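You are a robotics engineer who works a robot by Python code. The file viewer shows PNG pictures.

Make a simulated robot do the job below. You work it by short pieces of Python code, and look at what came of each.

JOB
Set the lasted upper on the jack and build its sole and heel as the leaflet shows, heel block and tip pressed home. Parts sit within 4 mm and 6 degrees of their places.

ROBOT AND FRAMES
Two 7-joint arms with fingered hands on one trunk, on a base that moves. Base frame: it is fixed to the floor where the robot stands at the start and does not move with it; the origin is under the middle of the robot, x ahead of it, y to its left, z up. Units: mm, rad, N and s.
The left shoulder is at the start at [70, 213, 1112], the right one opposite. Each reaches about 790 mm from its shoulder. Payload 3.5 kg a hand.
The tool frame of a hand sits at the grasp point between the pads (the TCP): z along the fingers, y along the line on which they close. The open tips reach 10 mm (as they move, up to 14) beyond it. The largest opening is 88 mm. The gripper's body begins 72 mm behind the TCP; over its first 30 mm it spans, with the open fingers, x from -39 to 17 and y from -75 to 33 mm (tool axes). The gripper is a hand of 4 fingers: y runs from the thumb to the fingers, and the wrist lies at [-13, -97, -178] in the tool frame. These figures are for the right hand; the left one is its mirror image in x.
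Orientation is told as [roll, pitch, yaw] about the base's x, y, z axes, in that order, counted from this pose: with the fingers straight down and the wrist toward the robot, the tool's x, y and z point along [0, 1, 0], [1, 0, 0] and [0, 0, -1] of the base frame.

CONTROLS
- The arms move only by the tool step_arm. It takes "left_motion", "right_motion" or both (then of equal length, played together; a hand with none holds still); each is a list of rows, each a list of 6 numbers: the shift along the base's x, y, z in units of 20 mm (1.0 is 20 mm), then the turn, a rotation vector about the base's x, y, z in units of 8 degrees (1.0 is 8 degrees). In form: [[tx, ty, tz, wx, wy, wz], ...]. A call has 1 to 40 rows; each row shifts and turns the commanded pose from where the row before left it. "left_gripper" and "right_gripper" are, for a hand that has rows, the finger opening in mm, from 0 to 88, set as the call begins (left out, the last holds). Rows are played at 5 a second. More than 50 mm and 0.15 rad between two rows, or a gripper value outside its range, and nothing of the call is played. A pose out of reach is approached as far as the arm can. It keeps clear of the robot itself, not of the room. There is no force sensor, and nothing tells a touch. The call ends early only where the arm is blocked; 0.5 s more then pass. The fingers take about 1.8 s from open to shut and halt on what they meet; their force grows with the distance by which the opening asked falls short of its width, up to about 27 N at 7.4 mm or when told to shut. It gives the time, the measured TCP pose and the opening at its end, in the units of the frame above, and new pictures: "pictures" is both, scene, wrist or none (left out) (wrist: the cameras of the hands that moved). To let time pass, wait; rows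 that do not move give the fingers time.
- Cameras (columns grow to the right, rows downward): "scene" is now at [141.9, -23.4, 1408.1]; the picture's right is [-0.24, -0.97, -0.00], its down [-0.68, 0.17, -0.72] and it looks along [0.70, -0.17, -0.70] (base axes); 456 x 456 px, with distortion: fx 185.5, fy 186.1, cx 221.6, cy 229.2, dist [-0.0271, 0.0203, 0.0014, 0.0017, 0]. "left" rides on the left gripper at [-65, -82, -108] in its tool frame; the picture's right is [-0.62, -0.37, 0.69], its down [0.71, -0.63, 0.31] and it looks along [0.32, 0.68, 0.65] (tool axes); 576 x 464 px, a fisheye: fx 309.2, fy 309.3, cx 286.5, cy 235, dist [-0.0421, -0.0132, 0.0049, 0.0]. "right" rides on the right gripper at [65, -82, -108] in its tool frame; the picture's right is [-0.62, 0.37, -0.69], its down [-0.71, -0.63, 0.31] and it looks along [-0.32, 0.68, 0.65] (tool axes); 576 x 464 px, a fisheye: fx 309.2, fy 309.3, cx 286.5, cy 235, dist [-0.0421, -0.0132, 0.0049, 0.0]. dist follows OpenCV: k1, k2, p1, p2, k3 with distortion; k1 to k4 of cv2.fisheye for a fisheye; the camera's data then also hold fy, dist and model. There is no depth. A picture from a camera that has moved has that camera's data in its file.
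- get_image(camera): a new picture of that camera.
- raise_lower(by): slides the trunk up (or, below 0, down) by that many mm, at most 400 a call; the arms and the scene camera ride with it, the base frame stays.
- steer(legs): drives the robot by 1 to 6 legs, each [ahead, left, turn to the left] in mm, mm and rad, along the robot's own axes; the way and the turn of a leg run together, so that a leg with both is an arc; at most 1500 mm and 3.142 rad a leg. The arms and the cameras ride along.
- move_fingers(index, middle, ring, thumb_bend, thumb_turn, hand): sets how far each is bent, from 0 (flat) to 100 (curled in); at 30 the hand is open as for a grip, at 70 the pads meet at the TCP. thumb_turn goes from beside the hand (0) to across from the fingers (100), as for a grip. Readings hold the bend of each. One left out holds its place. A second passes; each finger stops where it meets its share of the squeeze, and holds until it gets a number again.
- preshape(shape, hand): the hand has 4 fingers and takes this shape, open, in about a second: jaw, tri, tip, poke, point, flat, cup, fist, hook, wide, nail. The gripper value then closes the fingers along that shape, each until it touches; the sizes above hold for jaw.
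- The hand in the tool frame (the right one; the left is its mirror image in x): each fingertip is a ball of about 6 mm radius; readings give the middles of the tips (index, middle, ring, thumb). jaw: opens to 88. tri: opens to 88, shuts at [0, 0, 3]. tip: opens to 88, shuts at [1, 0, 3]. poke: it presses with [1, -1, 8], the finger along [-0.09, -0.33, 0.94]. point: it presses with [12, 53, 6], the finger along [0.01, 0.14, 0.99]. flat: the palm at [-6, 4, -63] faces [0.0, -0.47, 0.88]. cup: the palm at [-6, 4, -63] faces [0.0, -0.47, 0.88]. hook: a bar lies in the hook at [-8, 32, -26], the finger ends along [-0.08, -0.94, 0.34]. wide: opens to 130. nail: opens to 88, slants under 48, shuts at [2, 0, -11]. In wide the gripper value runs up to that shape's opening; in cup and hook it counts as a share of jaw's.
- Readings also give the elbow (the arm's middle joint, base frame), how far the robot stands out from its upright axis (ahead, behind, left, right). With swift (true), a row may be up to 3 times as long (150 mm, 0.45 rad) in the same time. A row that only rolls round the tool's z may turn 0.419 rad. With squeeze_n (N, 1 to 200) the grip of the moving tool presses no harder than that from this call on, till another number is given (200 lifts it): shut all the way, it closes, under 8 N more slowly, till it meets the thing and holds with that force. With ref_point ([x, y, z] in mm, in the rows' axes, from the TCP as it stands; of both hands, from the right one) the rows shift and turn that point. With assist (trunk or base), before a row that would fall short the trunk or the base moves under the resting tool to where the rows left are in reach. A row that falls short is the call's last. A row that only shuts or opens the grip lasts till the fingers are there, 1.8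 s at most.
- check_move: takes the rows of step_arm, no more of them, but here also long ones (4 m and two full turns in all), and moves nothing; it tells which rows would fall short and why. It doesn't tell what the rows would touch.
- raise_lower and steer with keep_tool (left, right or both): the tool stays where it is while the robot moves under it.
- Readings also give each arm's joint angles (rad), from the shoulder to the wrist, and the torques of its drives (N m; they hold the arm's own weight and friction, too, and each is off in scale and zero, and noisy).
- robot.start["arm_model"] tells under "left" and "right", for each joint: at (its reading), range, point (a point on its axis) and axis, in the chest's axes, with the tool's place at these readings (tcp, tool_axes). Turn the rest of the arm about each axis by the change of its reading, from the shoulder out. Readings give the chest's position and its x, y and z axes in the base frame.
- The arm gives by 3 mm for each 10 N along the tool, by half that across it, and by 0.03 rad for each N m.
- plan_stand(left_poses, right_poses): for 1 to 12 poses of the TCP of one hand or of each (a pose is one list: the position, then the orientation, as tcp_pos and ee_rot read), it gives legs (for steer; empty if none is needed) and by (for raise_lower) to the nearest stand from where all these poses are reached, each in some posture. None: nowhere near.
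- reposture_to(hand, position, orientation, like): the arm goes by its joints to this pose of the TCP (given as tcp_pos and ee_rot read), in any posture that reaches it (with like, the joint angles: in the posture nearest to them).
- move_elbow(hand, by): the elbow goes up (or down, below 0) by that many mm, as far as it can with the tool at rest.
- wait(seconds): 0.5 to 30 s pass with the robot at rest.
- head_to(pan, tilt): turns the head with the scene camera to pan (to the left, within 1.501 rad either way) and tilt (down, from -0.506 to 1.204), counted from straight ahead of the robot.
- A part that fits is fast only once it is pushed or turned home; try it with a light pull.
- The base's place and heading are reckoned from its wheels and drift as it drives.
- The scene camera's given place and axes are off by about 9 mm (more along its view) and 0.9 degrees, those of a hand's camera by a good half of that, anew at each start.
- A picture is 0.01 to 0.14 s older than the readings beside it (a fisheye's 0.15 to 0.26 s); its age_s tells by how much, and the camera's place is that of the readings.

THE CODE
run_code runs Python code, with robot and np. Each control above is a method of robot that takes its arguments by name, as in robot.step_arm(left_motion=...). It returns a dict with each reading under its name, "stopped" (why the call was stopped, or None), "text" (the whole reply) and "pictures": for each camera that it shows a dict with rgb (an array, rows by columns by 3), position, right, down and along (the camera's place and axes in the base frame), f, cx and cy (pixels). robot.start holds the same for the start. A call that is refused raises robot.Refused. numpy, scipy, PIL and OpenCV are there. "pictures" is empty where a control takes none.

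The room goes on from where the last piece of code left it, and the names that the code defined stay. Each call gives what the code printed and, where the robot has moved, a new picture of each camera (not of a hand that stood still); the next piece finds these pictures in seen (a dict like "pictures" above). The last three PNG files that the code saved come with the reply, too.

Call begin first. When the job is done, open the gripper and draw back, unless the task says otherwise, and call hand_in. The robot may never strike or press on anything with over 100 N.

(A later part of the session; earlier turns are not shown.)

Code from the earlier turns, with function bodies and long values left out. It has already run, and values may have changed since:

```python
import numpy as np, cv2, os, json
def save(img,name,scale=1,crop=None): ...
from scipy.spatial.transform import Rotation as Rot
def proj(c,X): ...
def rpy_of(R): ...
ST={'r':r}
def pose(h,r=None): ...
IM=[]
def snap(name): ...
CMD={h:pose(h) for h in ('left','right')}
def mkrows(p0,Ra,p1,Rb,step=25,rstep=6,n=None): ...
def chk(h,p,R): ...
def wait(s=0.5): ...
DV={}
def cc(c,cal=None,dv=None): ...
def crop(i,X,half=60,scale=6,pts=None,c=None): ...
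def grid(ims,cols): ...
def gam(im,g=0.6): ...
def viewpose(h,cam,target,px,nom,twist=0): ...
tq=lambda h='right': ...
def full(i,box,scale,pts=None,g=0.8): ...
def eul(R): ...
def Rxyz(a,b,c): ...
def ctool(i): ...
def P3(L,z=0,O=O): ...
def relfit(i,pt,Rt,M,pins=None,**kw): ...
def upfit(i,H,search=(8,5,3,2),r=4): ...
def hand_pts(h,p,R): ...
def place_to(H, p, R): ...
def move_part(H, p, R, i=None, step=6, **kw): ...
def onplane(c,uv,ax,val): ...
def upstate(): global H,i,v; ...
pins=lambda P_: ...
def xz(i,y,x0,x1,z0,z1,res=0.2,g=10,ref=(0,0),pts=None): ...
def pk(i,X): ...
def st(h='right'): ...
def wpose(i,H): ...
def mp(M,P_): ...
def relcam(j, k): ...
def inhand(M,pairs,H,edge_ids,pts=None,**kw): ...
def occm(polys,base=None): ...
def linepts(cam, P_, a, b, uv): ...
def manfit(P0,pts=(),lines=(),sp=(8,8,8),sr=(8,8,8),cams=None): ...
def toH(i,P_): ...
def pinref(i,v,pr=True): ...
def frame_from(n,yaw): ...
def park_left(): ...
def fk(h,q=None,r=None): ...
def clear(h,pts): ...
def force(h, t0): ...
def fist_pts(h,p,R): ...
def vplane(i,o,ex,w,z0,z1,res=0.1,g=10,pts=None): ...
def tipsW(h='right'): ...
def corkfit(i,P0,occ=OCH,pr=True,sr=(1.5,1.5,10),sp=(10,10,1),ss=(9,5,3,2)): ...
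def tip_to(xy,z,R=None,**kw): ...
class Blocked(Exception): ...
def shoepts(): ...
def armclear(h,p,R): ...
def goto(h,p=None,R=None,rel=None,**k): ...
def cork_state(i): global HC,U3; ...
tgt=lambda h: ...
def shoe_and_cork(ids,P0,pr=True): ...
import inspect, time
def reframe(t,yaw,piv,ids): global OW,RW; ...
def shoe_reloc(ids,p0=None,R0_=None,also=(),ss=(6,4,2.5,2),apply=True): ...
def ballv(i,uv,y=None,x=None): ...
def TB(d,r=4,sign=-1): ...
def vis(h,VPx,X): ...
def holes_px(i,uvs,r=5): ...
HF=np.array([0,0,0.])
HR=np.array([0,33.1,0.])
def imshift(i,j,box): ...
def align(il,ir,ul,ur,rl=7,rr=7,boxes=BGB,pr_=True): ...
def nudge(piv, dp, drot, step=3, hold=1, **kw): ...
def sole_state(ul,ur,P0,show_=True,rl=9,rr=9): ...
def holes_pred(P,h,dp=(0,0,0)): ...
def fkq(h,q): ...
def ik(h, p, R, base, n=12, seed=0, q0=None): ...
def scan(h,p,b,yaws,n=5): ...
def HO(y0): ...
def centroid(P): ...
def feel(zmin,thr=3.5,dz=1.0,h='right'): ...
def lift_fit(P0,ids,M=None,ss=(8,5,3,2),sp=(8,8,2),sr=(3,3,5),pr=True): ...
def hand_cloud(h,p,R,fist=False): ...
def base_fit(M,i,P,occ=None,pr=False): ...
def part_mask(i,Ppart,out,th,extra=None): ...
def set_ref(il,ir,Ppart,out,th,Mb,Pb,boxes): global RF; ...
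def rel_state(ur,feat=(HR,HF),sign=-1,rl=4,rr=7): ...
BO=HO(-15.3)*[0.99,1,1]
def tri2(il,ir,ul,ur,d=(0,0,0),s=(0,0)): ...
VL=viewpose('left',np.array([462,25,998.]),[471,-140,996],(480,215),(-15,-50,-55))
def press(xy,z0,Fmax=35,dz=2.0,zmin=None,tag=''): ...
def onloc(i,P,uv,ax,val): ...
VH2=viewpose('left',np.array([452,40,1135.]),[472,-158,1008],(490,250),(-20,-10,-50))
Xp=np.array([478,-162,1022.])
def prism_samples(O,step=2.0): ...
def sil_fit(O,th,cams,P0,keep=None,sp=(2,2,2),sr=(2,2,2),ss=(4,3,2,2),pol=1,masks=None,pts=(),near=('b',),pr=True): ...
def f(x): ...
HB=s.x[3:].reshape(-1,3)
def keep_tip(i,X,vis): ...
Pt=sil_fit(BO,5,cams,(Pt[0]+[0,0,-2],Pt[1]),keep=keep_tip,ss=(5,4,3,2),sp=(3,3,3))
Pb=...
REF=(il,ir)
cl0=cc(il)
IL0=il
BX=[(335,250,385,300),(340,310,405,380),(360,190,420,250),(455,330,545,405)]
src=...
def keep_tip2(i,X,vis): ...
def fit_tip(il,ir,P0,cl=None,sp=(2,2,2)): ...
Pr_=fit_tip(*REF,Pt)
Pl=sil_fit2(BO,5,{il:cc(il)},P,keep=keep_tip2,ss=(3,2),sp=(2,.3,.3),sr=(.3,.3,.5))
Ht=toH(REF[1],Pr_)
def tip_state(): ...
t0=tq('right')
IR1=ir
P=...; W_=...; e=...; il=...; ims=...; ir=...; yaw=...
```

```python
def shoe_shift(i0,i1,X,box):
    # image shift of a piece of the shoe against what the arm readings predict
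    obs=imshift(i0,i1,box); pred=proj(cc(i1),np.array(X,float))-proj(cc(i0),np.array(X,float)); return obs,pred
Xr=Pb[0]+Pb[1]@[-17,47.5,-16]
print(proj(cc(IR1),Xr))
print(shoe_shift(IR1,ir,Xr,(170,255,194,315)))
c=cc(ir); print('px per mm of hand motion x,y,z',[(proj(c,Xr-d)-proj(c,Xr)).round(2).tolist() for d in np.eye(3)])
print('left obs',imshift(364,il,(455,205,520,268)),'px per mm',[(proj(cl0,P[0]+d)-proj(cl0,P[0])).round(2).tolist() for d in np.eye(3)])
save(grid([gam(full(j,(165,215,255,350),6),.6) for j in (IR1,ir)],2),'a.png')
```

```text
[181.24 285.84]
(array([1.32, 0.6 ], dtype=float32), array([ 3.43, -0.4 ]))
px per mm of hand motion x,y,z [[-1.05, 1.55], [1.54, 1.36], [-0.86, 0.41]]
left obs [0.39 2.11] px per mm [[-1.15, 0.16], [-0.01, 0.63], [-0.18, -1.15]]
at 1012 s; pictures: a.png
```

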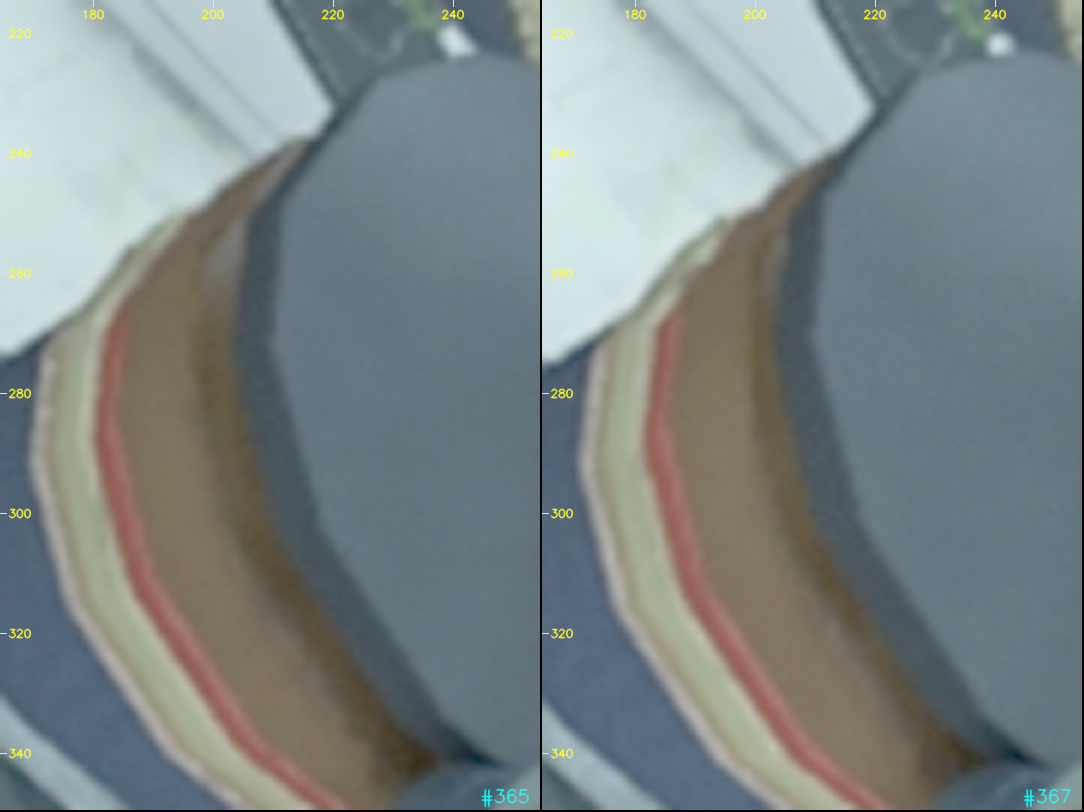

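```python
ims=[]
for k,dz in enumerate((-1.5,-1.5,-1.5,-1.5)):
    nudge(P[0]+[0,16,0],[-0.1,-0.4,dz] if k==0 else [0,0,dz],[0,0,0.5 if k==0 else 0],step=1.0,quiet=True); wait(0.5); F=force('right',t0); print(F,pose('right')[0],CMD['right'][0],ST['r']['right_finger_gap'])
    e,yaw,P,il,ir,W_=tip_state(); sl=imshift(IR1,ir,(208,243,228,300)); print('   slip',sl)
    ims+=[gam(crop(il,Xp-[6,-6,10],50,4.5),.6),gam(full(ir,(170,210,340,380),2.65),.6)]
    if np.abs(e[:,:2]).max()>1.8 or np.abs(sl).max()>1.5 or F[2]>3.2: break
save(grid(ims[0::2]+ims[1::2],len(ims)//2),'a.png')
```

```text
[1.05 0.72 3.15] [ 470.66 -164.53 1019.4 ] [ 472.6  -165.75 1017.44] 55.3
sil [ 471.5  -178.31 1017.96] [ 1.38  0.36 -2.67] sd [0.17 0.26 0.15 0.12 0.19 0.3 ] {368: (63, 0.2)}
hole-peg rear [ 0.15 -0.63 -0.49] front [ 0.61 -0.58 -0.07] yaw 0.79 bg [ 0.1 -0.2] slip [-3.2 -3.2]
   slip [ 1.57 -1.23]
at 1013 s; pictures: scene, a.png
```

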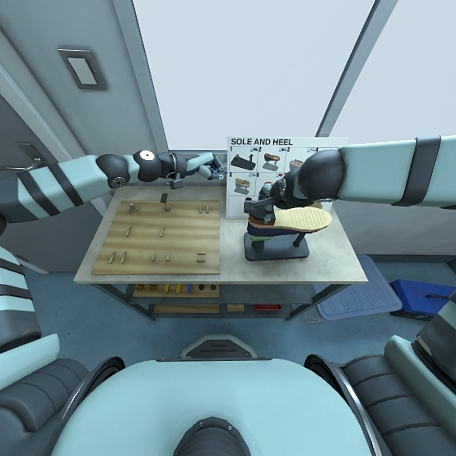

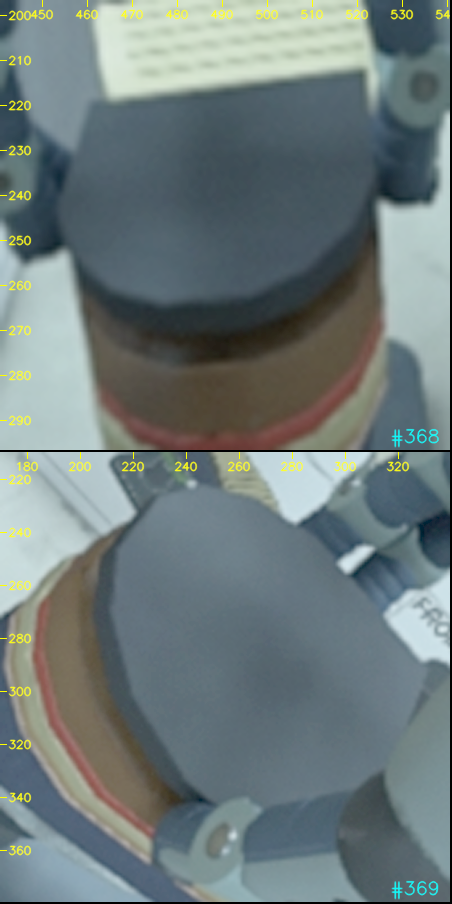

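```python
goto('right',rel=[0,0,5],step=1.5,hold=1); wait(0.5)
e,yaw,P,il,ir,W_=tip_state(); print('   slip',imshift(IR1,ir,(208,243,228,300)))
VS=viewpose('left',np.array([360,-55,1031.]),[472,-160,1009],(480,215),(-15,-50,-10))
A=hand_cloud('left',*VS,fist=True); B=hand_cloud('right',*pose('right'))
print(VS[0],rpy_of(VS[1]),'dist right',np.linalg.norm(A[:,None]-B[None],axis=2).min(),'shoe',np.linalg.norm(A[:,None]-shoepts()[None],axis=2).min(),'wrist',A[-5])
p0,Ra=CMD['left']; mid_=(VS[0]+[-10,70,10],VS[1])
rows=mkrows(p0,Ra,*mid_,n=12)+mkrows(*mid_,*VS,n=5); print(robot.check_move(left_motion=rows)['text'][:200])
w=Rot.from_matrix(VS[1]@Ra.T).as_rotvec()
print([round(np.linalg.norm(hand_cloud('left',p0+(mid_[0]-p0)*t,Rot.from_rotvec(w*t).as_matrix()@Ra,fist=True)[:,None]-B[None],axis=2).min()) for t in np.linspace(0,1,6)])
```

```text
right at [ 472.9  -165.63 1021.7 ] rpy [ 1.32 -0.69 -1.83] err [ 0.3   0.11 -0.74] [ 0.01  0.07 -0.01] gap 55.6 t 1014.4
sil [ 472.03 -177.34 1022.47] [-0.76 -0.1  -1.95] sd [0.13 0.26 0.15 0.12 0.19 0.27] {370: (62, 0.13)}
hole-peg rear [-0.03 -1.21 -3.77] front [ 0.01 -1.13 -4.58] yaw 0.06 bg [ 0.  -0.1] slip [-3.4 -4.6]
   slip [-1.04  0.34]
[ 508.2   -74.85 1031.07] [-22.82 -55.17 -13.21] dist right 59.00595843985086 shoe 38.64684252843881 wrist [ 345.71   46.53 1042.27]
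every row is in reach
left fingertips at the last pose, as now bent (base frame): [[723.0, -351.0, 1055.0], [727.0, -339.0, 1051.0], [728.0, -326.0, 1049.0], [753.0, -376.0, 1057.0]]
[78, 85, 94, 105, 117, 126]
at 1015 s; pictures: scene, right
```

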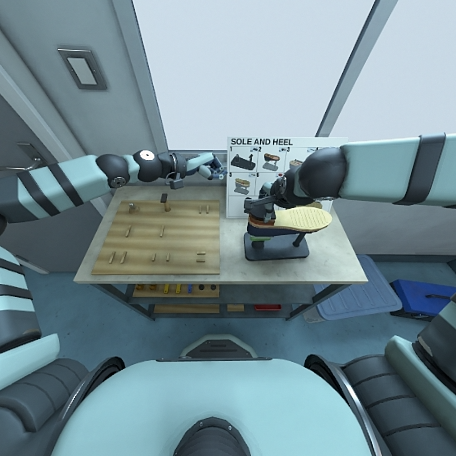

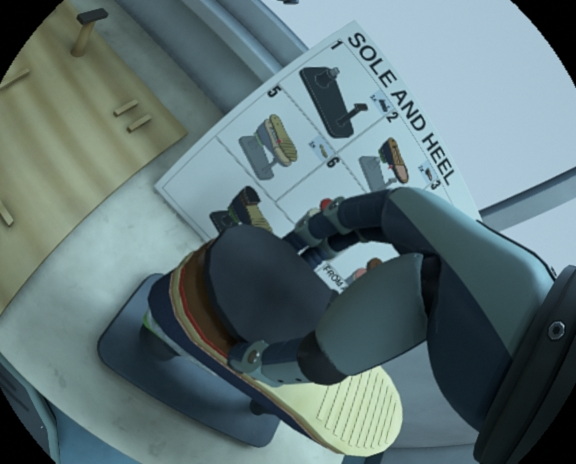

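```python
import inspect
print(pose('right'))
print(pose('left'))
print(VS, VH2, VL)
```

```text
(array([ 472.92, -165.54, 1021.8 ]), array([[ 0.03,  1.  ,  0.01],
       [ 1.  , -0.03,  0.02],
       [ 0.02,  0.01, -1.  ]]))
(array([ 549.08,  -49.21, 1068.9 ]), array([[ 0.75,  0.66, -0.02],
       [ 0.49, -0.57, -0.66],
       [-0.45,  0.48, -0.75]]))
(array([ 508.2 ,  -74.85, 1031.07]), array([[ 0.52,  0.56,  0.65],
       [ 0.82, -0.13, -0.55],
       [-0.22,  0.82, -0.53]])) (array([ 550.52,  -50.11, 1067.68]), array([[ 0.75,  0.66, -0.03],
       [ 0.48, -0.58, -0.66],
       [-0.45,  0.48, -0.75]])) (array([ 555.08,  -90.77, 1015.09]), array([[ 0.95,  0.29,  0.1 ],
       [ 0.21, -0.37, -0.91],
       [-0.23,  0.88, -0.41]]))
at 1015 s; pictures: none, as the robot has not moved
```

```python
goto('left',VS[0]+[-10,70,10],VS[1]); goto('left',*VS,hold=1)
wait(0.6)
il=snap('left')['id']; ir=snap('right')['id']
print(il,ir,cc(il)['position'])
a=crop(il,HB.mean(0)+[0,0,4],half=70,scale=7,pts=HB)
b=crop(il,HB.mean(0)+[0,0,4],half=70,scale=7)
save('a',gam(a,0.7)); save('b',gam(b,0.6))
```

```text
left at [ 496.93   -5.48 1042.2 ] rpy [-22.8  -55.12 -13.29] err [-1.27 -0.63  1.13] [ 0.02  0.05 -0.07] gap 0.1 t 1016.9
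left at [ 507.84  -74.89 1031.8 ] rpy [-22.98 -55.23 -13.24] err [-0.36 -0.05  0.73] [-0.1  -0.04 -0.15] gap 0.1 t 1018.6
372 373 [ 358.96  -52.97 1031.78]
Traceback (most recent call last):
  File "code202", line 7, in <module>
    save('a',gam(a,0.7)); save('b',gam(b,0.6))
    ~~~~^^^^^^^^^^^^^^^^
  File "code1", line 15, in save
    Image.fromarray(img).save(name)
    ~~~~~~~~~~~~~~~^^^^^
AttributeError: 'str' object has no attribute '__array_interface__'
at 1019 s; pictures: scene, left
```

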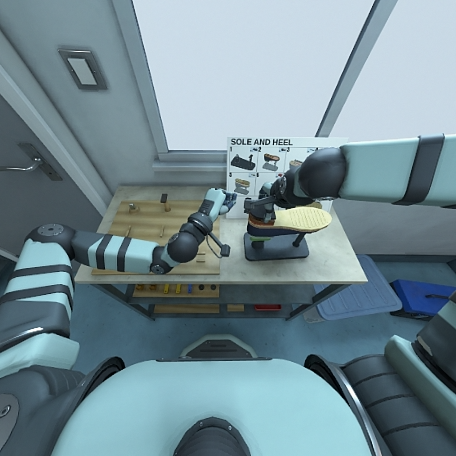

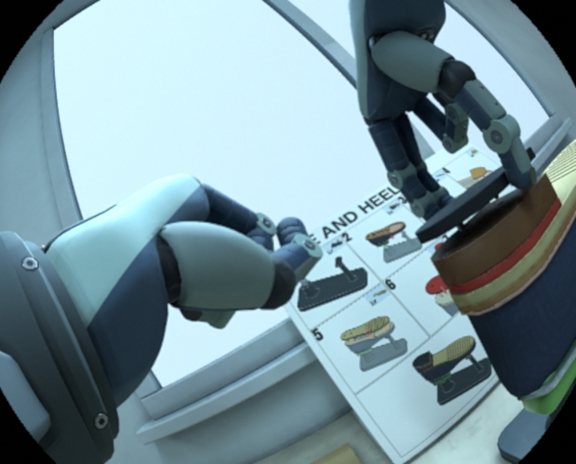

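```python
a=crop(il,HB.mean(0)+[0,0,4],half=70,scale=7,pts=HB)
b=crop(il,HB.mean(0)+[0,0,4],half=50,scale=10)
save(gam(a,0.7),'a.png'); save(gam(b,0.55),'b.png')
```

```text
at 1019 s; pictures: a.png, b.png
```

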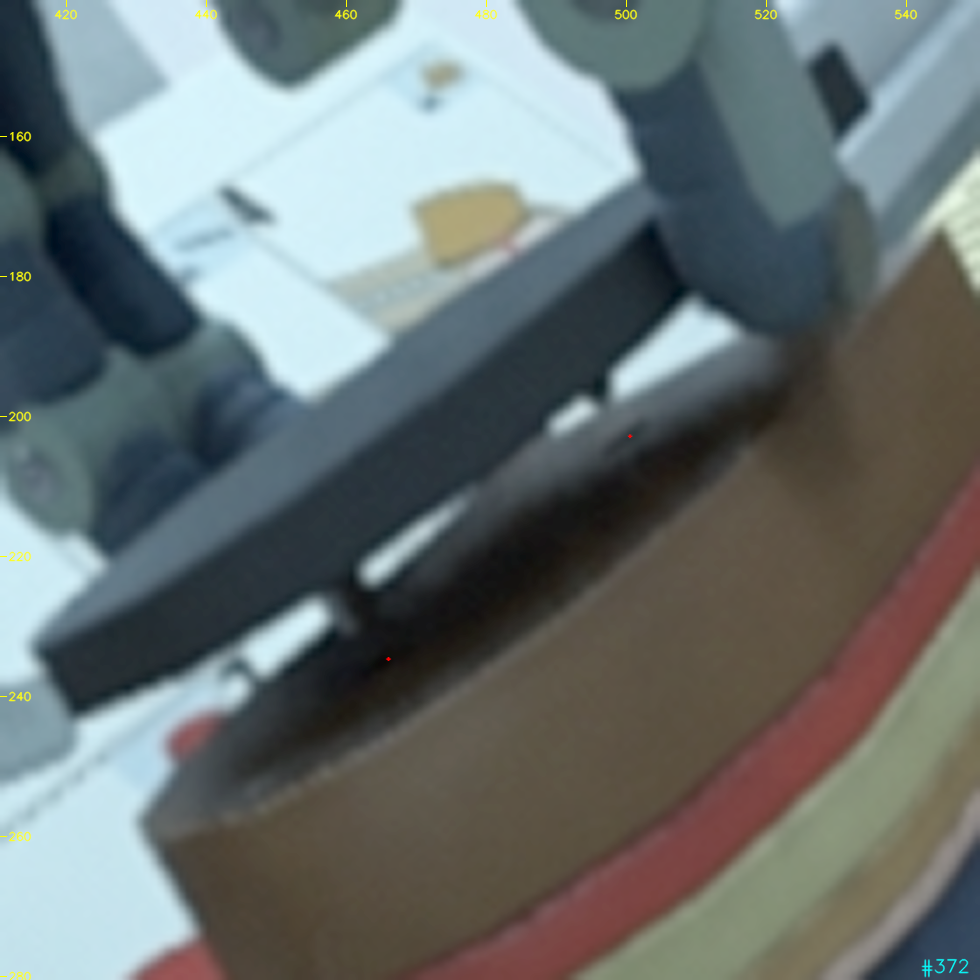

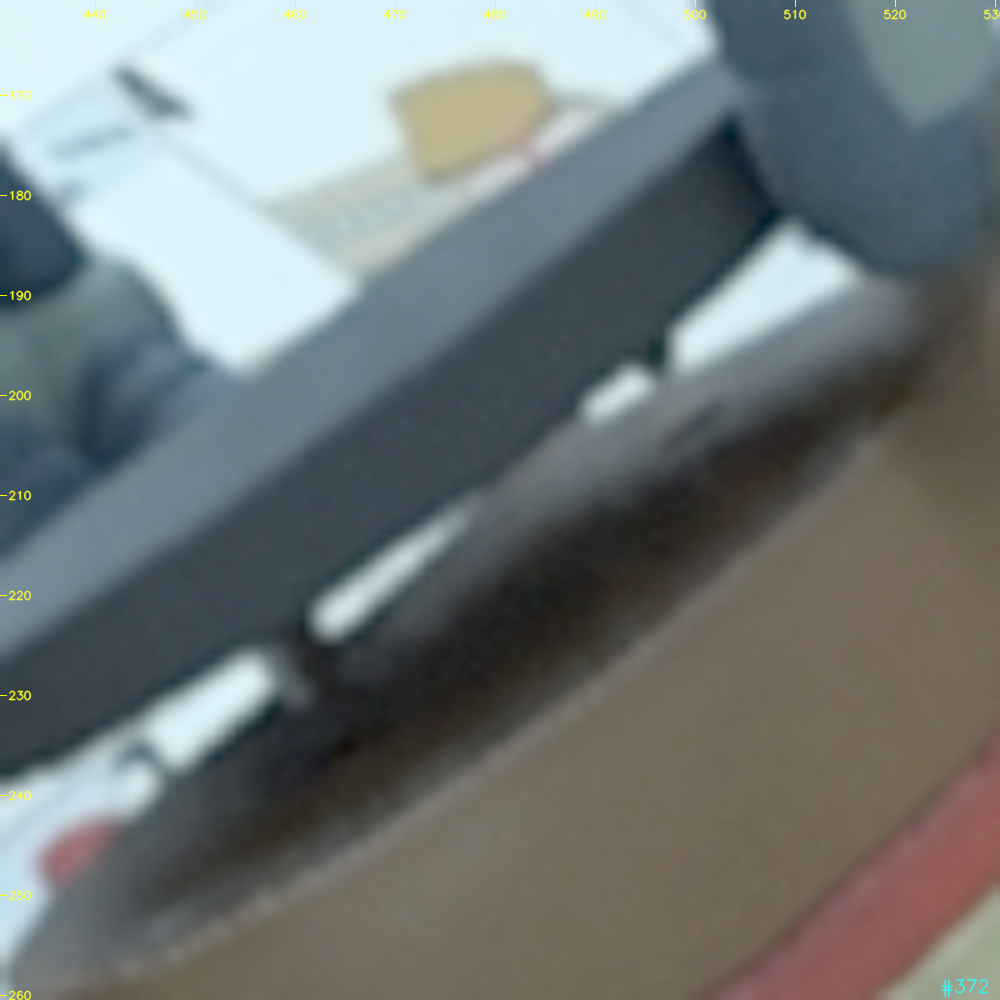

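```python
def avgsnap(name,n=6):
    ids=[snap(name)['id'] for _ in range(n)]
    A=np.mean([IM[i]['rgb'].astype(float) for i in ids],0)
    return ids[-1],A
def enh(A,box,scale,lo,hi,lines=None,c=None):
    x0,y0,x1,y1=box
    im=cv2.resize(A[y0:y1,x0:x1].astype(np.float32),None,fx=scale,fy=scale,interpolation=cv2.INTER_CUBIC)
    im=(np.clip((im-lo)/(hi-lo),0,1)**0.6*255).astype(np.uint8).copy()
    for u in range((x0//5+1)*5,x1,5):
        q=int((u-x0+.5)*scale); cv2.line(im,(q,0),(q,6),(255,0,0),1); cv2.putText(im,str(u),(q-12,18),0,0.38,(255,0,0),1,cv2.LINE_AA)
    for v in range((y0//5+1)*5,y1,5):
        q=int((v-y0+.5)*scale); cv2.line(im,(0,q),(6,q),(255,0,0),1); cv2.putText(im,str(v),(8,q+4),0,0.38,(255,0,0),1,cv2.LINE_AA)
    if lines is not None:
        for L in lines:
            q=((np.asarray(L)-[x0,y0]+.5)*scale-.5)
            for k in range(len(q)): cv2.circle(im,(int(q[k,0]),int(q[k,1])),2,(255,255,0),-1)
    return im
i_,A_=avgsnap('left'); c_=cc(i_)
L=[proj(c_,h+np.outer(np.arange(0,12,1.),[0,0,1])) for h in HB]
print(L[0][[0,4,10]],L[1][[0,4,10]])
a=enh(A_,(448,215,478,245),20,5,110,L); b=enh(A_,(483,183,513,213),20,5,140,L)
save(np.hstack([a,b]),'a.png')
print([ (proj(c_,HB[0]+d)-proj(c_,HB[0])).round(2) for d in np.eye(3)],[ (proj(c_,HB[1]+d)-proj(c_,HB[1])).round(2) for d in np.eye(3)])
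```

```text
[[466.   234.65]
 [461.79 227.41]
 [455.26 216.52]] [[500.52 202.83]
 [496.77 196.34]
 [490.95 186.61]]
[array([-1.18,  0.49]), array([-1.19,  1.09]), array([-1.04, -1.81])] [array([-1.12,  0.58]), array([-0.83,  0.85]), array([-0.93, -1.62])]
at 1019 s; pictures: a.png
```

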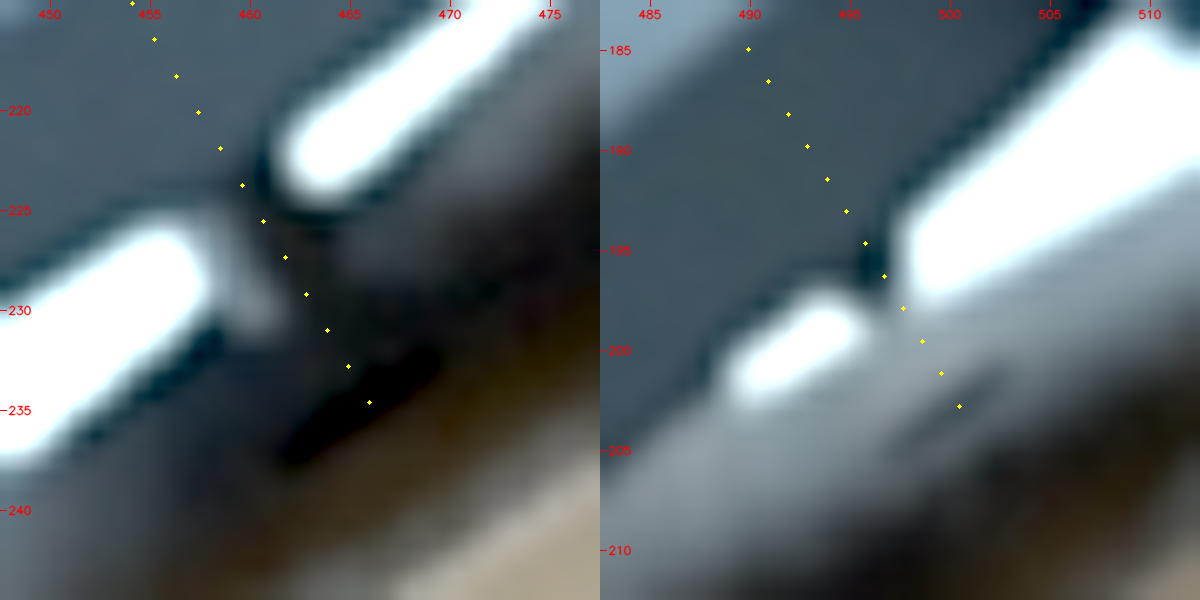

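```python
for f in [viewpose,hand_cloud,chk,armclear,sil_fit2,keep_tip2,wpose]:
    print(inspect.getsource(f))
print(rpy_of(VL[1]), rpy_of(VS[1]))
```

```text
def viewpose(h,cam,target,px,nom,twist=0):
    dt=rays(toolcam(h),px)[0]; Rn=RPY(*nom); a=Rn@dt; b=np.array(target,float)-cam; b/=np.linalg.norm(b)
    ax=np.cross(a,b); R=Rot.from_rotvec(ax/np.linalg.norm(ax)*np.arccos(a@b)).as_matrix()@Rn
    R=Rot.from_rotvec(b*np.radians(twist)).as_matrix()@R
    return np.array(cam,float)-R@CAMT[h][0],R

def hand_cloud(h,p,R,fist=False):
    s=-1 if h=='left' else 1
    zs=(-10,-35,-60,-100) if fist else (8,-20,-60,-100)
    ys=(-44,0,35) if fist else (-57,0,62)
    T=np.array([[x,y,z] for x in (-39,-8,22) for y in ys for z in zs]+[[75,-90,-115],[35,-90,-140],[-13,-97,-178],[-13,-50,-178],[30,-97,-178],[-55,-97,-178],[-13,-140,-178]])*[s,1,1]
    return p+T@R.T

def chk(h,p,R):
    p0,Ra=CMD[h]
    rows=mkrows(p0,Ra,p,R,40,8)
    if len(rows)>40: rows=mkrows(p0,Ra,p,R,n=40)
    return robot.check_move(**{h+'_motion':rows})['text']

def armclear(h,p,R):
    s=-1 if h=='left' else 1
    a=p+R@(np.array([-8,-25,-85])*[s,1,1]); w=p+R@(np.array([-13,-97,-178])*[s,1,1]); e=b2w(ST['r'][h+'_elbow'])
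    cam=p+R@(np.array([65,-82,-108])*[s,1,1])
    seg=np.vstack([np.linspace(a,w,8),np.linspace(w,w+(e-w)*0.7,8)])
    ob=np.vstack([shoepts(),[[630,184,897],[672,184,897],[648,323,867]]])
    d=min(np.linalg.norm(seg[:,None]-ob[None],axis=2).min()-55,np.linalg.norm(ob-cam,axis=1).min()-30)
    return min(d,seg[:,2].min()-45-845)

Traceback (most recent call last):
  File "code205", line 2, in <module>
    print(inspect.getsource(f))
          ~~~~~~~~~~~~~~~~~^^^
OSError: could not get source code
at 1019 s; pictures: none, as the robot has not moved
```

```python
print(rpy_of(VL[1]), rpy_of(VS[1]))
tg=HB.mean(0)+[0,0,3]
hr=hand_cloud('right',*pose('right'))
for cam in [(455,-10,1030),(440,-15,1030),(500,-10,1030),(490,10,1033)]:
  for px in [(480,230),(500,260),(470,330)]:
    for nom in [rpy_of(VL[1])]:
        p,R=viewpose('left',cam,tg,px,nom)
        hl=hand_cloud('left',p,R,True)
        d1=np.linalg.norm(hl[:,None]-hr[None],axis=2).min(); d2=np.linalg.norm(hl[:,None]-shoepts()[None],axis=2).min()
        print(cam,px,p.round(0),np.round(rpy_of(R),0),'dR %.0f dS %.0f xmax %.0f'%(d1,d2,hl[:,0].max()),'arm %.0f'%armclear('left',p,R),chk('left',p,R)[:70])
```

```text
[-29.24 -61.89 -51.51] [-22.82 -55.17 -13.21]
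(455, -10, 1030) (480, 230) [ 552. -123. 1038.] [-24. -58. -54.] dR 15 dS 36 xmax 599 arm 58 every row is in reach
left fingertips at the last pose, as now bent (b
(455, -10, 1030) (500, 260) [ 553. -121. 1052.] [-31. -64. -47.] dR 22 dS 39 xmax 599 arm 63 every row is in reach
left fingertips at the last pose, as now bent (b
(455, -10, 1030) (470, 330) [ 531. -133. 1069.] [-46. -70. -45.] dR 26 dS 33 xmax 581 arm 54 every row is in reach
left fingertips at the last pose, as now bent (b
(440, -15, 1030) (480, 230) [ 548. -118. 1038.] [-23. -58. -49.] dR 17 dS 33 xmax 594 arm 55 every row is in reach
left fingertips at the last pose, as now bent (b
(440, -15, 1030) (500, 260) [ 548. -115. 1053.] [-29. -64. -43.] dR 25 dS 37 xmax 593 arm 60 every row is in reach
left fingertips at the last pose, as now bent (b
(440, -15, 1030) (470, 330) [ 527. -130. 1070.] [-42. -70. -42.] dR 29 dS 32 xmax 573 arm 52 every row is in reach
left fingertips at the last pose, as now bent (b
(500, -10, 1030) (480, 230) [ 561. -146. 1036.] [-27. -57. -68.] dR 11 dS 40 xmax 620 arm 61 every row is in reach
left fingertips at the last pose, as now bent (b
(500, -10, 1030) (500, 260) [ 563. -144. 1049.] [-36. -62. -60.] dR 18 dS 43 xmax 623 arm 66 every row is in reach
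left fingertips at the last pose, as now bent (b
(500, -10, 1030) (470, 330) [ 541. -150. 1065.] [-53. -67. -54.] dR 17 dS 34 xmax 626 arm 57 every row is in reach
left fingertips at the last pose, as now bent (b
(490, 10, 1033) (480, 230) [ 561. -121. 1039.] [-26. -57. -65.] dR 22 dS 52 xmax 614 arm 75 every row is in reach
left fingertips at the last pose, as now bent (b
(490, 10, 1033) (500, 260) [ 563. -119. 1052.] [-34. -63. -57.] dR 30 dS 54 xmax 616 arm 80 every row is in reach
left fingertips at the last pose, as now bent (b
(490, 10, 1033) (470, 330) [ 541. -126. 1068.] [-51. -68. -52.] dR 28 dS 45 xmax 614 arm 71 every row is in reach
left fingertips at the last pose, as now bent (b
at 1019 s; pictures: scene
```

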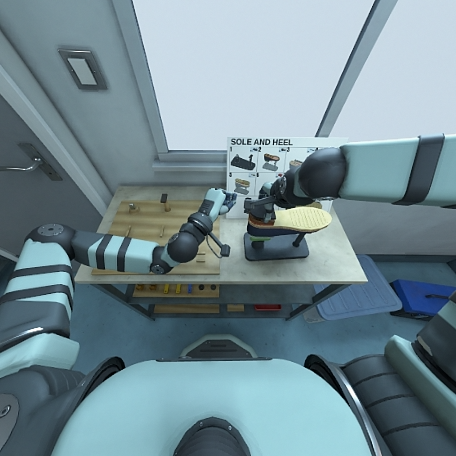

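```python
VB=viewpose('left',(452,25,1034),tg,(500,250),rpy_of(VL[1]))
def pathclear(h,pa,Ra,pb,Rb):
    w=Rot.from_matrix(Rb@Ra.T).as_rotvec(); hr=hand_cloud('right',*pose('right')); o=[]
    for t in np.linspace(0,1,9):
        hl=hand_cloud(h,pa+(pb-pa)*t,Rot.from_rotvec(w*t).as_matrix()@Ra,True)
        o.append((np.linalg.norm(hl[:,None]-hr[None],axis=2).min(),np.linalg.norm(hl[:,None]-shoepts()[None],axis=2).min()))
    return np.min(o,0)
pc=pathclear('left',*CMD['left'],*VB); print(VB[0],rpy_of(VB[1]),pc)
if pc.min()>35:
    goto('left',*VB,hold=1); wait(0.6)
    j_,B_=avgsnap('left'); cj=cc(j_)
    L=[proj(cj,h+np.outer(np.arange(0,12,1.),[0,0,1])) for h in HB]
    u,v=proj(cj,HB.mean(0)+[0,0,3]).round().astype(int); print(u,v,cj['position'])
    save(enh(B_,(u-60,v-60,u+60,v+60),8,0,255),'a.png'); save(enh(B_,(u-20,v-20,u+20,v+20),22,5,160,L),'b.png')
    print([ (proj(cj,HB[0]+d)-proj(cj,HB[0])).round(2) for d in np.eye(3)],[ (proj(cj,HB[1]+d)-proj(cj,HB[1])).round(2) for d in np.eye(3)])
```

```text
[ 551.18  -85.22 1053.32] [-29.44 -62.75 -48.16] [53.34 38.65]
left at [ 549.59  -82.9  1054.2 ] rpy [-29.39 -62.57 -48.13] err [-1.59  2.32  0.88] [0.16 0.11 0.08] gap 0.1 t 1021.4
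499 252 [ 450.49   26.56 1035.01]
[array([-1.41,  0.95]), array([-0.06,  0.38]), array([-0.81, -1.56])] [array([-1.18,  0.82]), array([-0.03,  0.27]), array([-0.7 , -1.33])]
at 1022 s; pictures: scene, left, a.png, b.png
```

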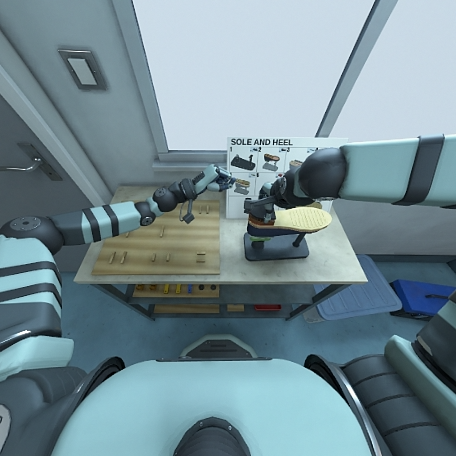

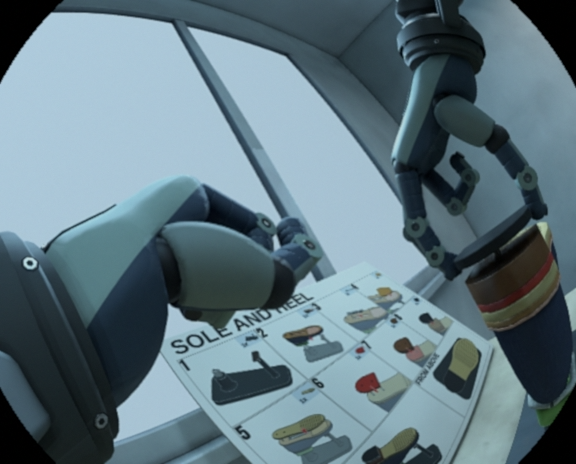

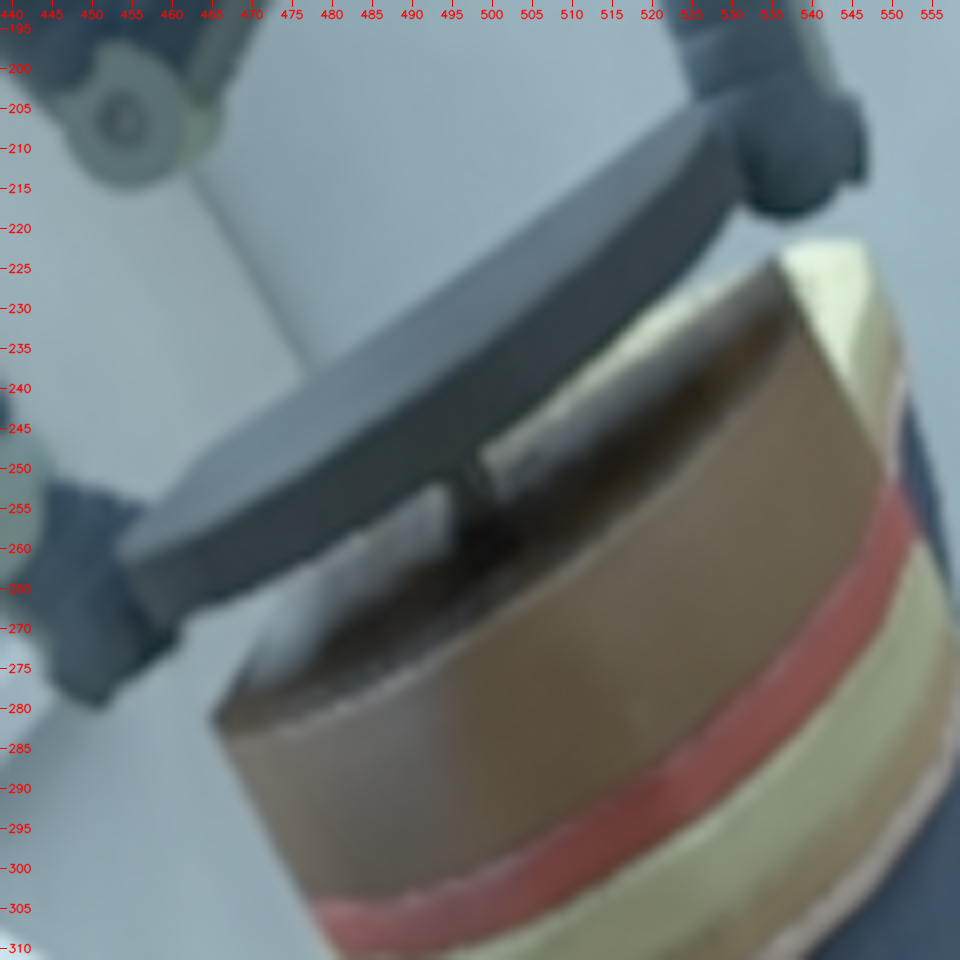

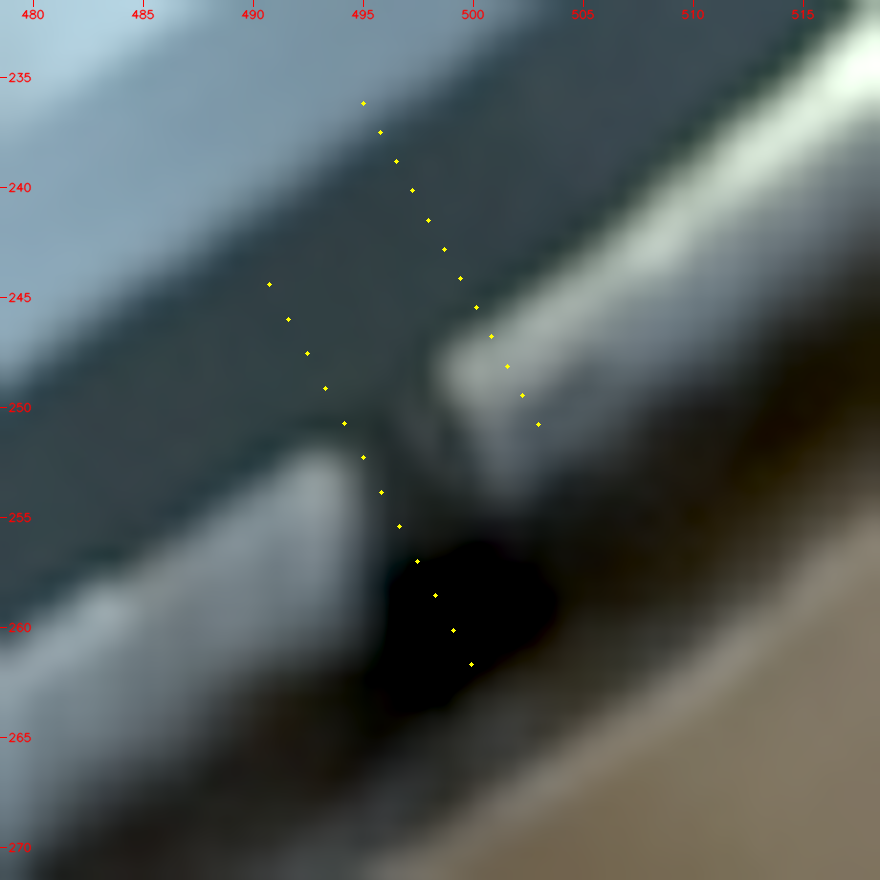

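```python
j_,B_=avgsnap('left',10)
save(np.hstack([enh(B_,(u-14,v-12,u+14,v+18),20,10,60,L),enh(B_,(u-14,v-12,u+14,v+18),20,30,140,L)]),'b.png')
np.set_printoptions(linewidth=220)
print(np.arange(490,508)); 
for r_ in range(244,268): print(r_,B_[r_,490:508].mean(1).round().astype(int))
```

```text
[490 491 492 493 494 495 496 497 498 499 500 501 502 503 504 505 506 507]
244 [18 18 18 18 18 18 18 18 19 18 19 18 16 23 42 62 77 81]
245 [18 18 18 18 18 18 18 18 19 18 17 18 29 51 71 79 73 65]
246 [18 18 18 18 18 19 18 18 18 17 22 34 56 76 77 71 62 54]
247 [18 19 19 18 18 19 18 18 17 28 46 59 70 74 67 57 52 49]
248 [19 19 18 18 18 18 18 16 21 44 66 68 68 64 52 41 39 41]
249 [18 19 19 18 18 18 17 17 20 42 63 62 57 49 36 31 33 32]
250 [18 18 18 18 16 15 15 18 18 27 45 50 42 34 29 30 29 24]
251 [18 17 17 16 15 14 13 17 20 17 30 41 34 29 29 27 23 18]
252 [16 18 27 32 26 18 13 14 18 15 23 35 32 27 23 20 17 13]
253 [21 32 52 61 44 23 13 11 14 15 18 28 27 20 14 12 11  9]
254 [40 53 65 68 50 26 13 10 10 11 13 18 18 12  9  8  8  7]
255 [55 60 64 63 48 27 14 10  9  8  8 10  9  7  7  7  6  6]
256 [59 55 57 58 43 24 12  8  7  6  5  6  6  6  6  6  6  6]
257 [54 50 53 53 37 20  9  5  5  4  3  4  5  5  5  6  6  6]
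258 [51 48 48 46 32 17  7  3  3  3  3  4  4  4  5  6  6  7]
259 [49 44 42 38 27 14  5  3  2  2  4  3  2  3  5  6  7  8]
260 [45 39 34 29 21 12  5  3  3  3  3  2  3  3  6  8  9 11]
261 [35 30 25 19 14  8  5  3  3  3  2  3  4  6  8 10 12 14]
262 [23 18 14 10  7  5  4  4  3  3  4  5  7  9 10 13 14 16]
263 [15 11  8  6  6  5  4  4  3  4  7 10 12 13 13 14 18 24]
264 [11  8  7  6  6  5  5  5  5  7 11 14 16 16 16 20 29 40]
265 [ 9  8  7  7  6  5  5  6  9 11 15 17 18 17 23 34 43 48]
266 [ 8  8  7  7  6  6  7  9 11 12 15 17 21 29 37 46 47 44]
267 [ 8  8  8  8  7  8 11 13 13 12 16 23 32 43 47 44 41 39]
at 1022 s; pictures: b.png
```

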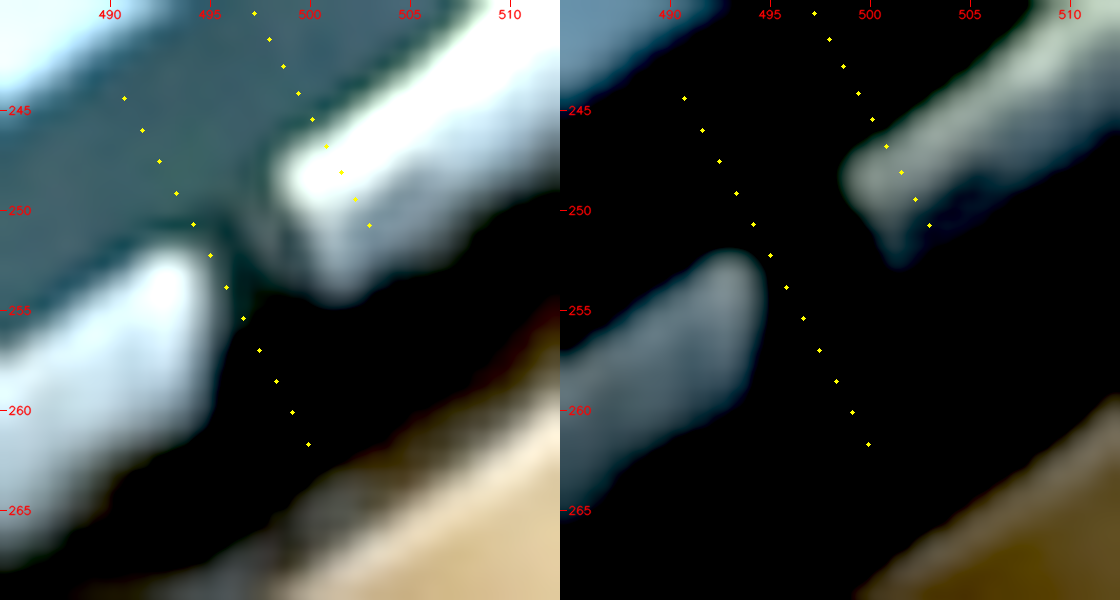

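```python
t0=tq('right'); print(CMD['right'][0],pose('right')[0])
goto('right',rel=[0.6,-0.7,-1.5],step=1,hold=2)
wait(0.5)
j2,B2=avgsnap('left',8); print(force('right',t0).round(1))
print('tip shift',imshift(j_,j2,(470,215,520,248)).round(2),'block shift',imshift(j_,j2,(480,280,545,315)).round(2))
save(np.hstack([enh(B2,(u-14,v-12,u+14,v+18),20,0,60,L),enh(B2,(u-45,v-48,u+48,v+52),6,0,200)]),'b.png')
```

```text
[ 472.6  -165.75 1022.44] [ 472.9  -165.63 1021.7 ]
right at [ 473.85 -166.   1021.7 ] rpy [ 1.32 -0.69 -1.83] err [0.66 0.45 0.76] [ 0.01  0.07 -0.01] gap 55.4 t 1022.9
[ 0.2  0.1 -0.1]
tip shift [13.91 -9.77] block shift [ 0.41 -0.4 ]
at 1023 s; pictures: scene, b.png
```

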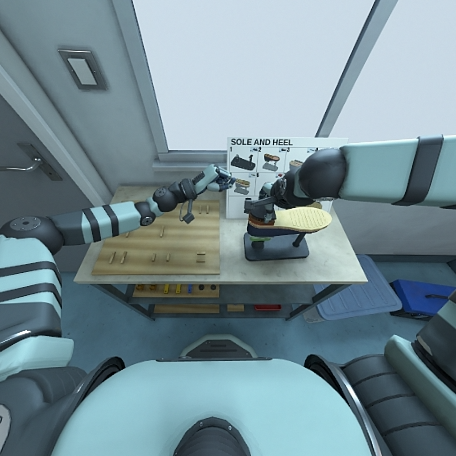

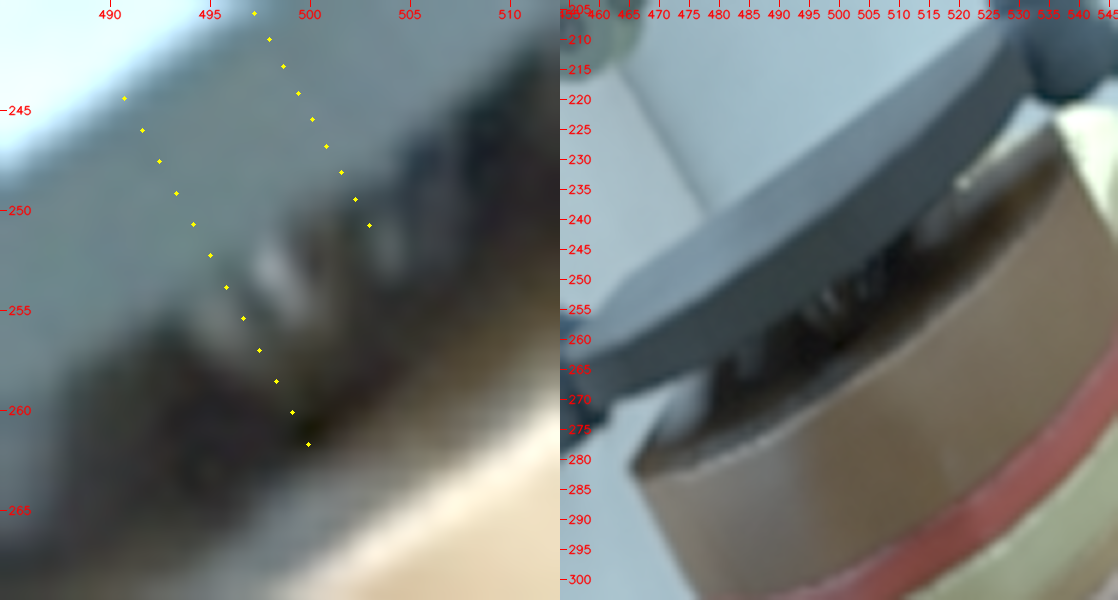

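```python
goto('left',*VS,hold=1); wait(0.6)
i2,A2=avgsnap('left',8); c_=cc(i2)
sh=imshift(i_,i2,(440,255,520,300)); print('block shift',sh.round(2))
L=[proj(c_,h+np.outer(np.arange(0,12,1.),[0,0,1])) for h in HB]
H0=np.array([[465.6,234.9],[499.8,203.2]])+sh
L=[l-l[0]+h for l,h in zip(L,H0)]
a=enh(A2,(448,215,478,245),20,0,90,L); b=enh(A2,(483,183,513,213),20,0,120,L)
save(np.hstack([a,b]),'a.png'); save(enh(A2,(410,150,550,290),7,0,220),'b.png')
```

```text
left at [ 507.13  -74.36 1032.  ] rpy [-22.98 -55.18 -13.18] err [-1.08  0.49  0.93] [-0.09  0.02 -0.09] gap 0.1 t 1025.5
block shift [ 0.72 -0.13]
at 1026 s; pictures: scene, left, a.png, b.png
```

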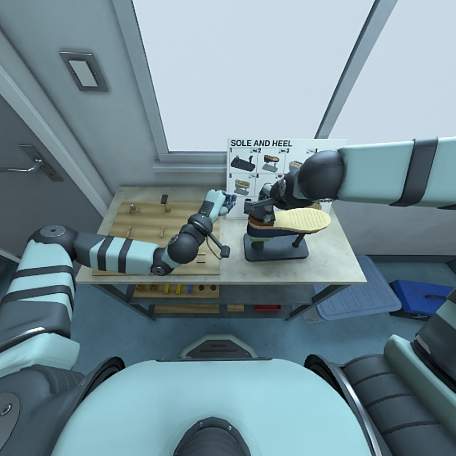

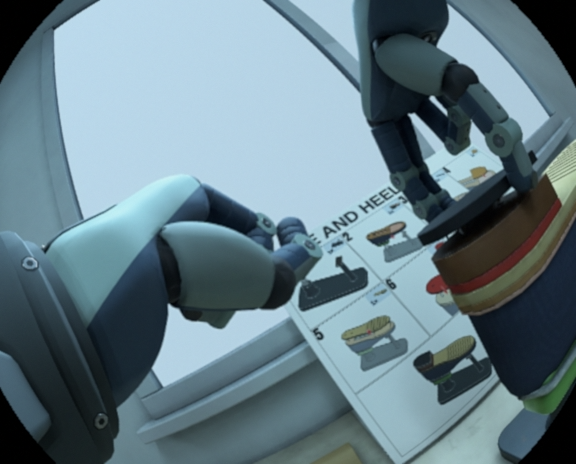

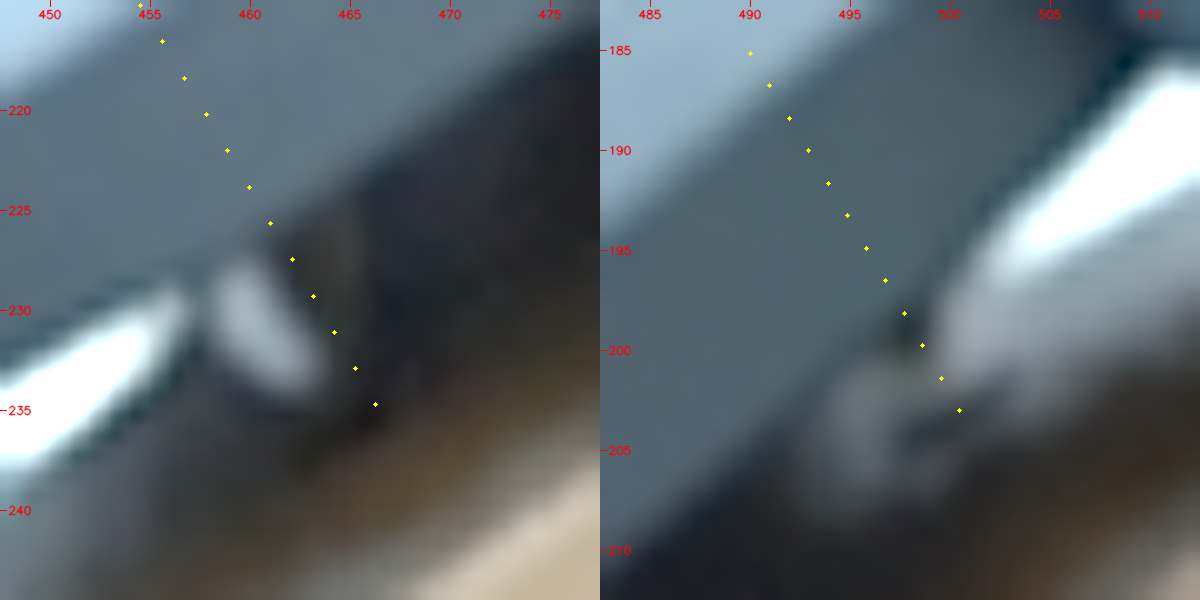

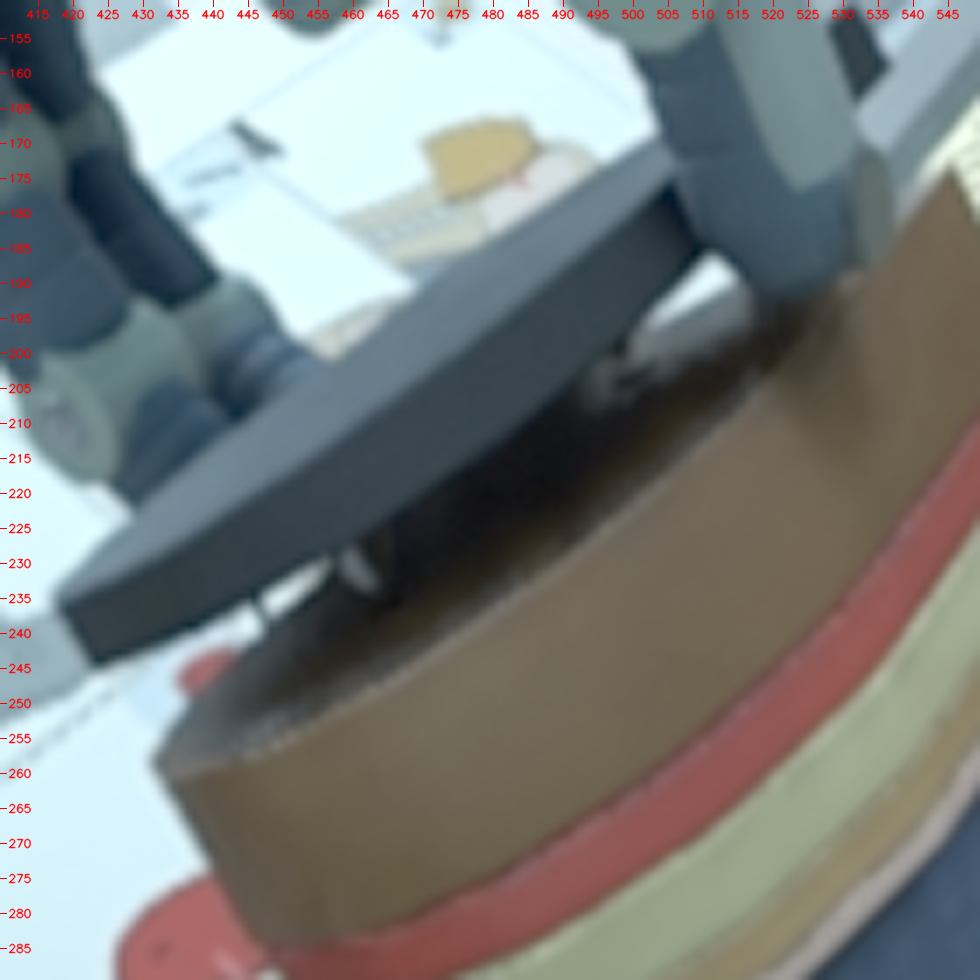

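```python
t0=tq('right'); ims=[]
ir0=snap('right')['id']
for k in range(2):
    goto('right',rel=[-0.1,-0.1,-1.5],step=1.5,hold=2); wait(0.5)
    i3,A3=avgsnap('left',5); ir=snap('right')['id']; F=force('right',t0)
    print(F.round(1),'slip',imshift(ir0,ir,(208,243,228,300)).round(2),imshift(ir0,ir,(305,275,335,300)).round(2))
    ims.append(enh(A3,(415,165,535,275),5,0,200))
    if F[2]>2.5: break
save(np.hstack(ims),'a.png')
```

```text
right at [ 472.24 -166.53 1020.4 ] rpy [ 1.32 -0.69 -1.95] err [-0.86  0.02  0.96] [ 0.01  0.07 -0.13] gap 55.1 t 1027.3
[-0.6  0.1  0.4] slip [ 0.88 -0.02] [-0.42 -0.58]
right at [ 473.54 -166.05 1019.8 ] rpy [ 1.32 -0.69 -1.95] err [0.54 0.6  1.86] [ 0.01  0.07 -0.13] gap 55.2 t 1028.6
[-0.4  0.   2. ] slip [ 1.61 -0.27] [-0.23 -0.75]
at 1029 s; pictures: scene, a.png
```

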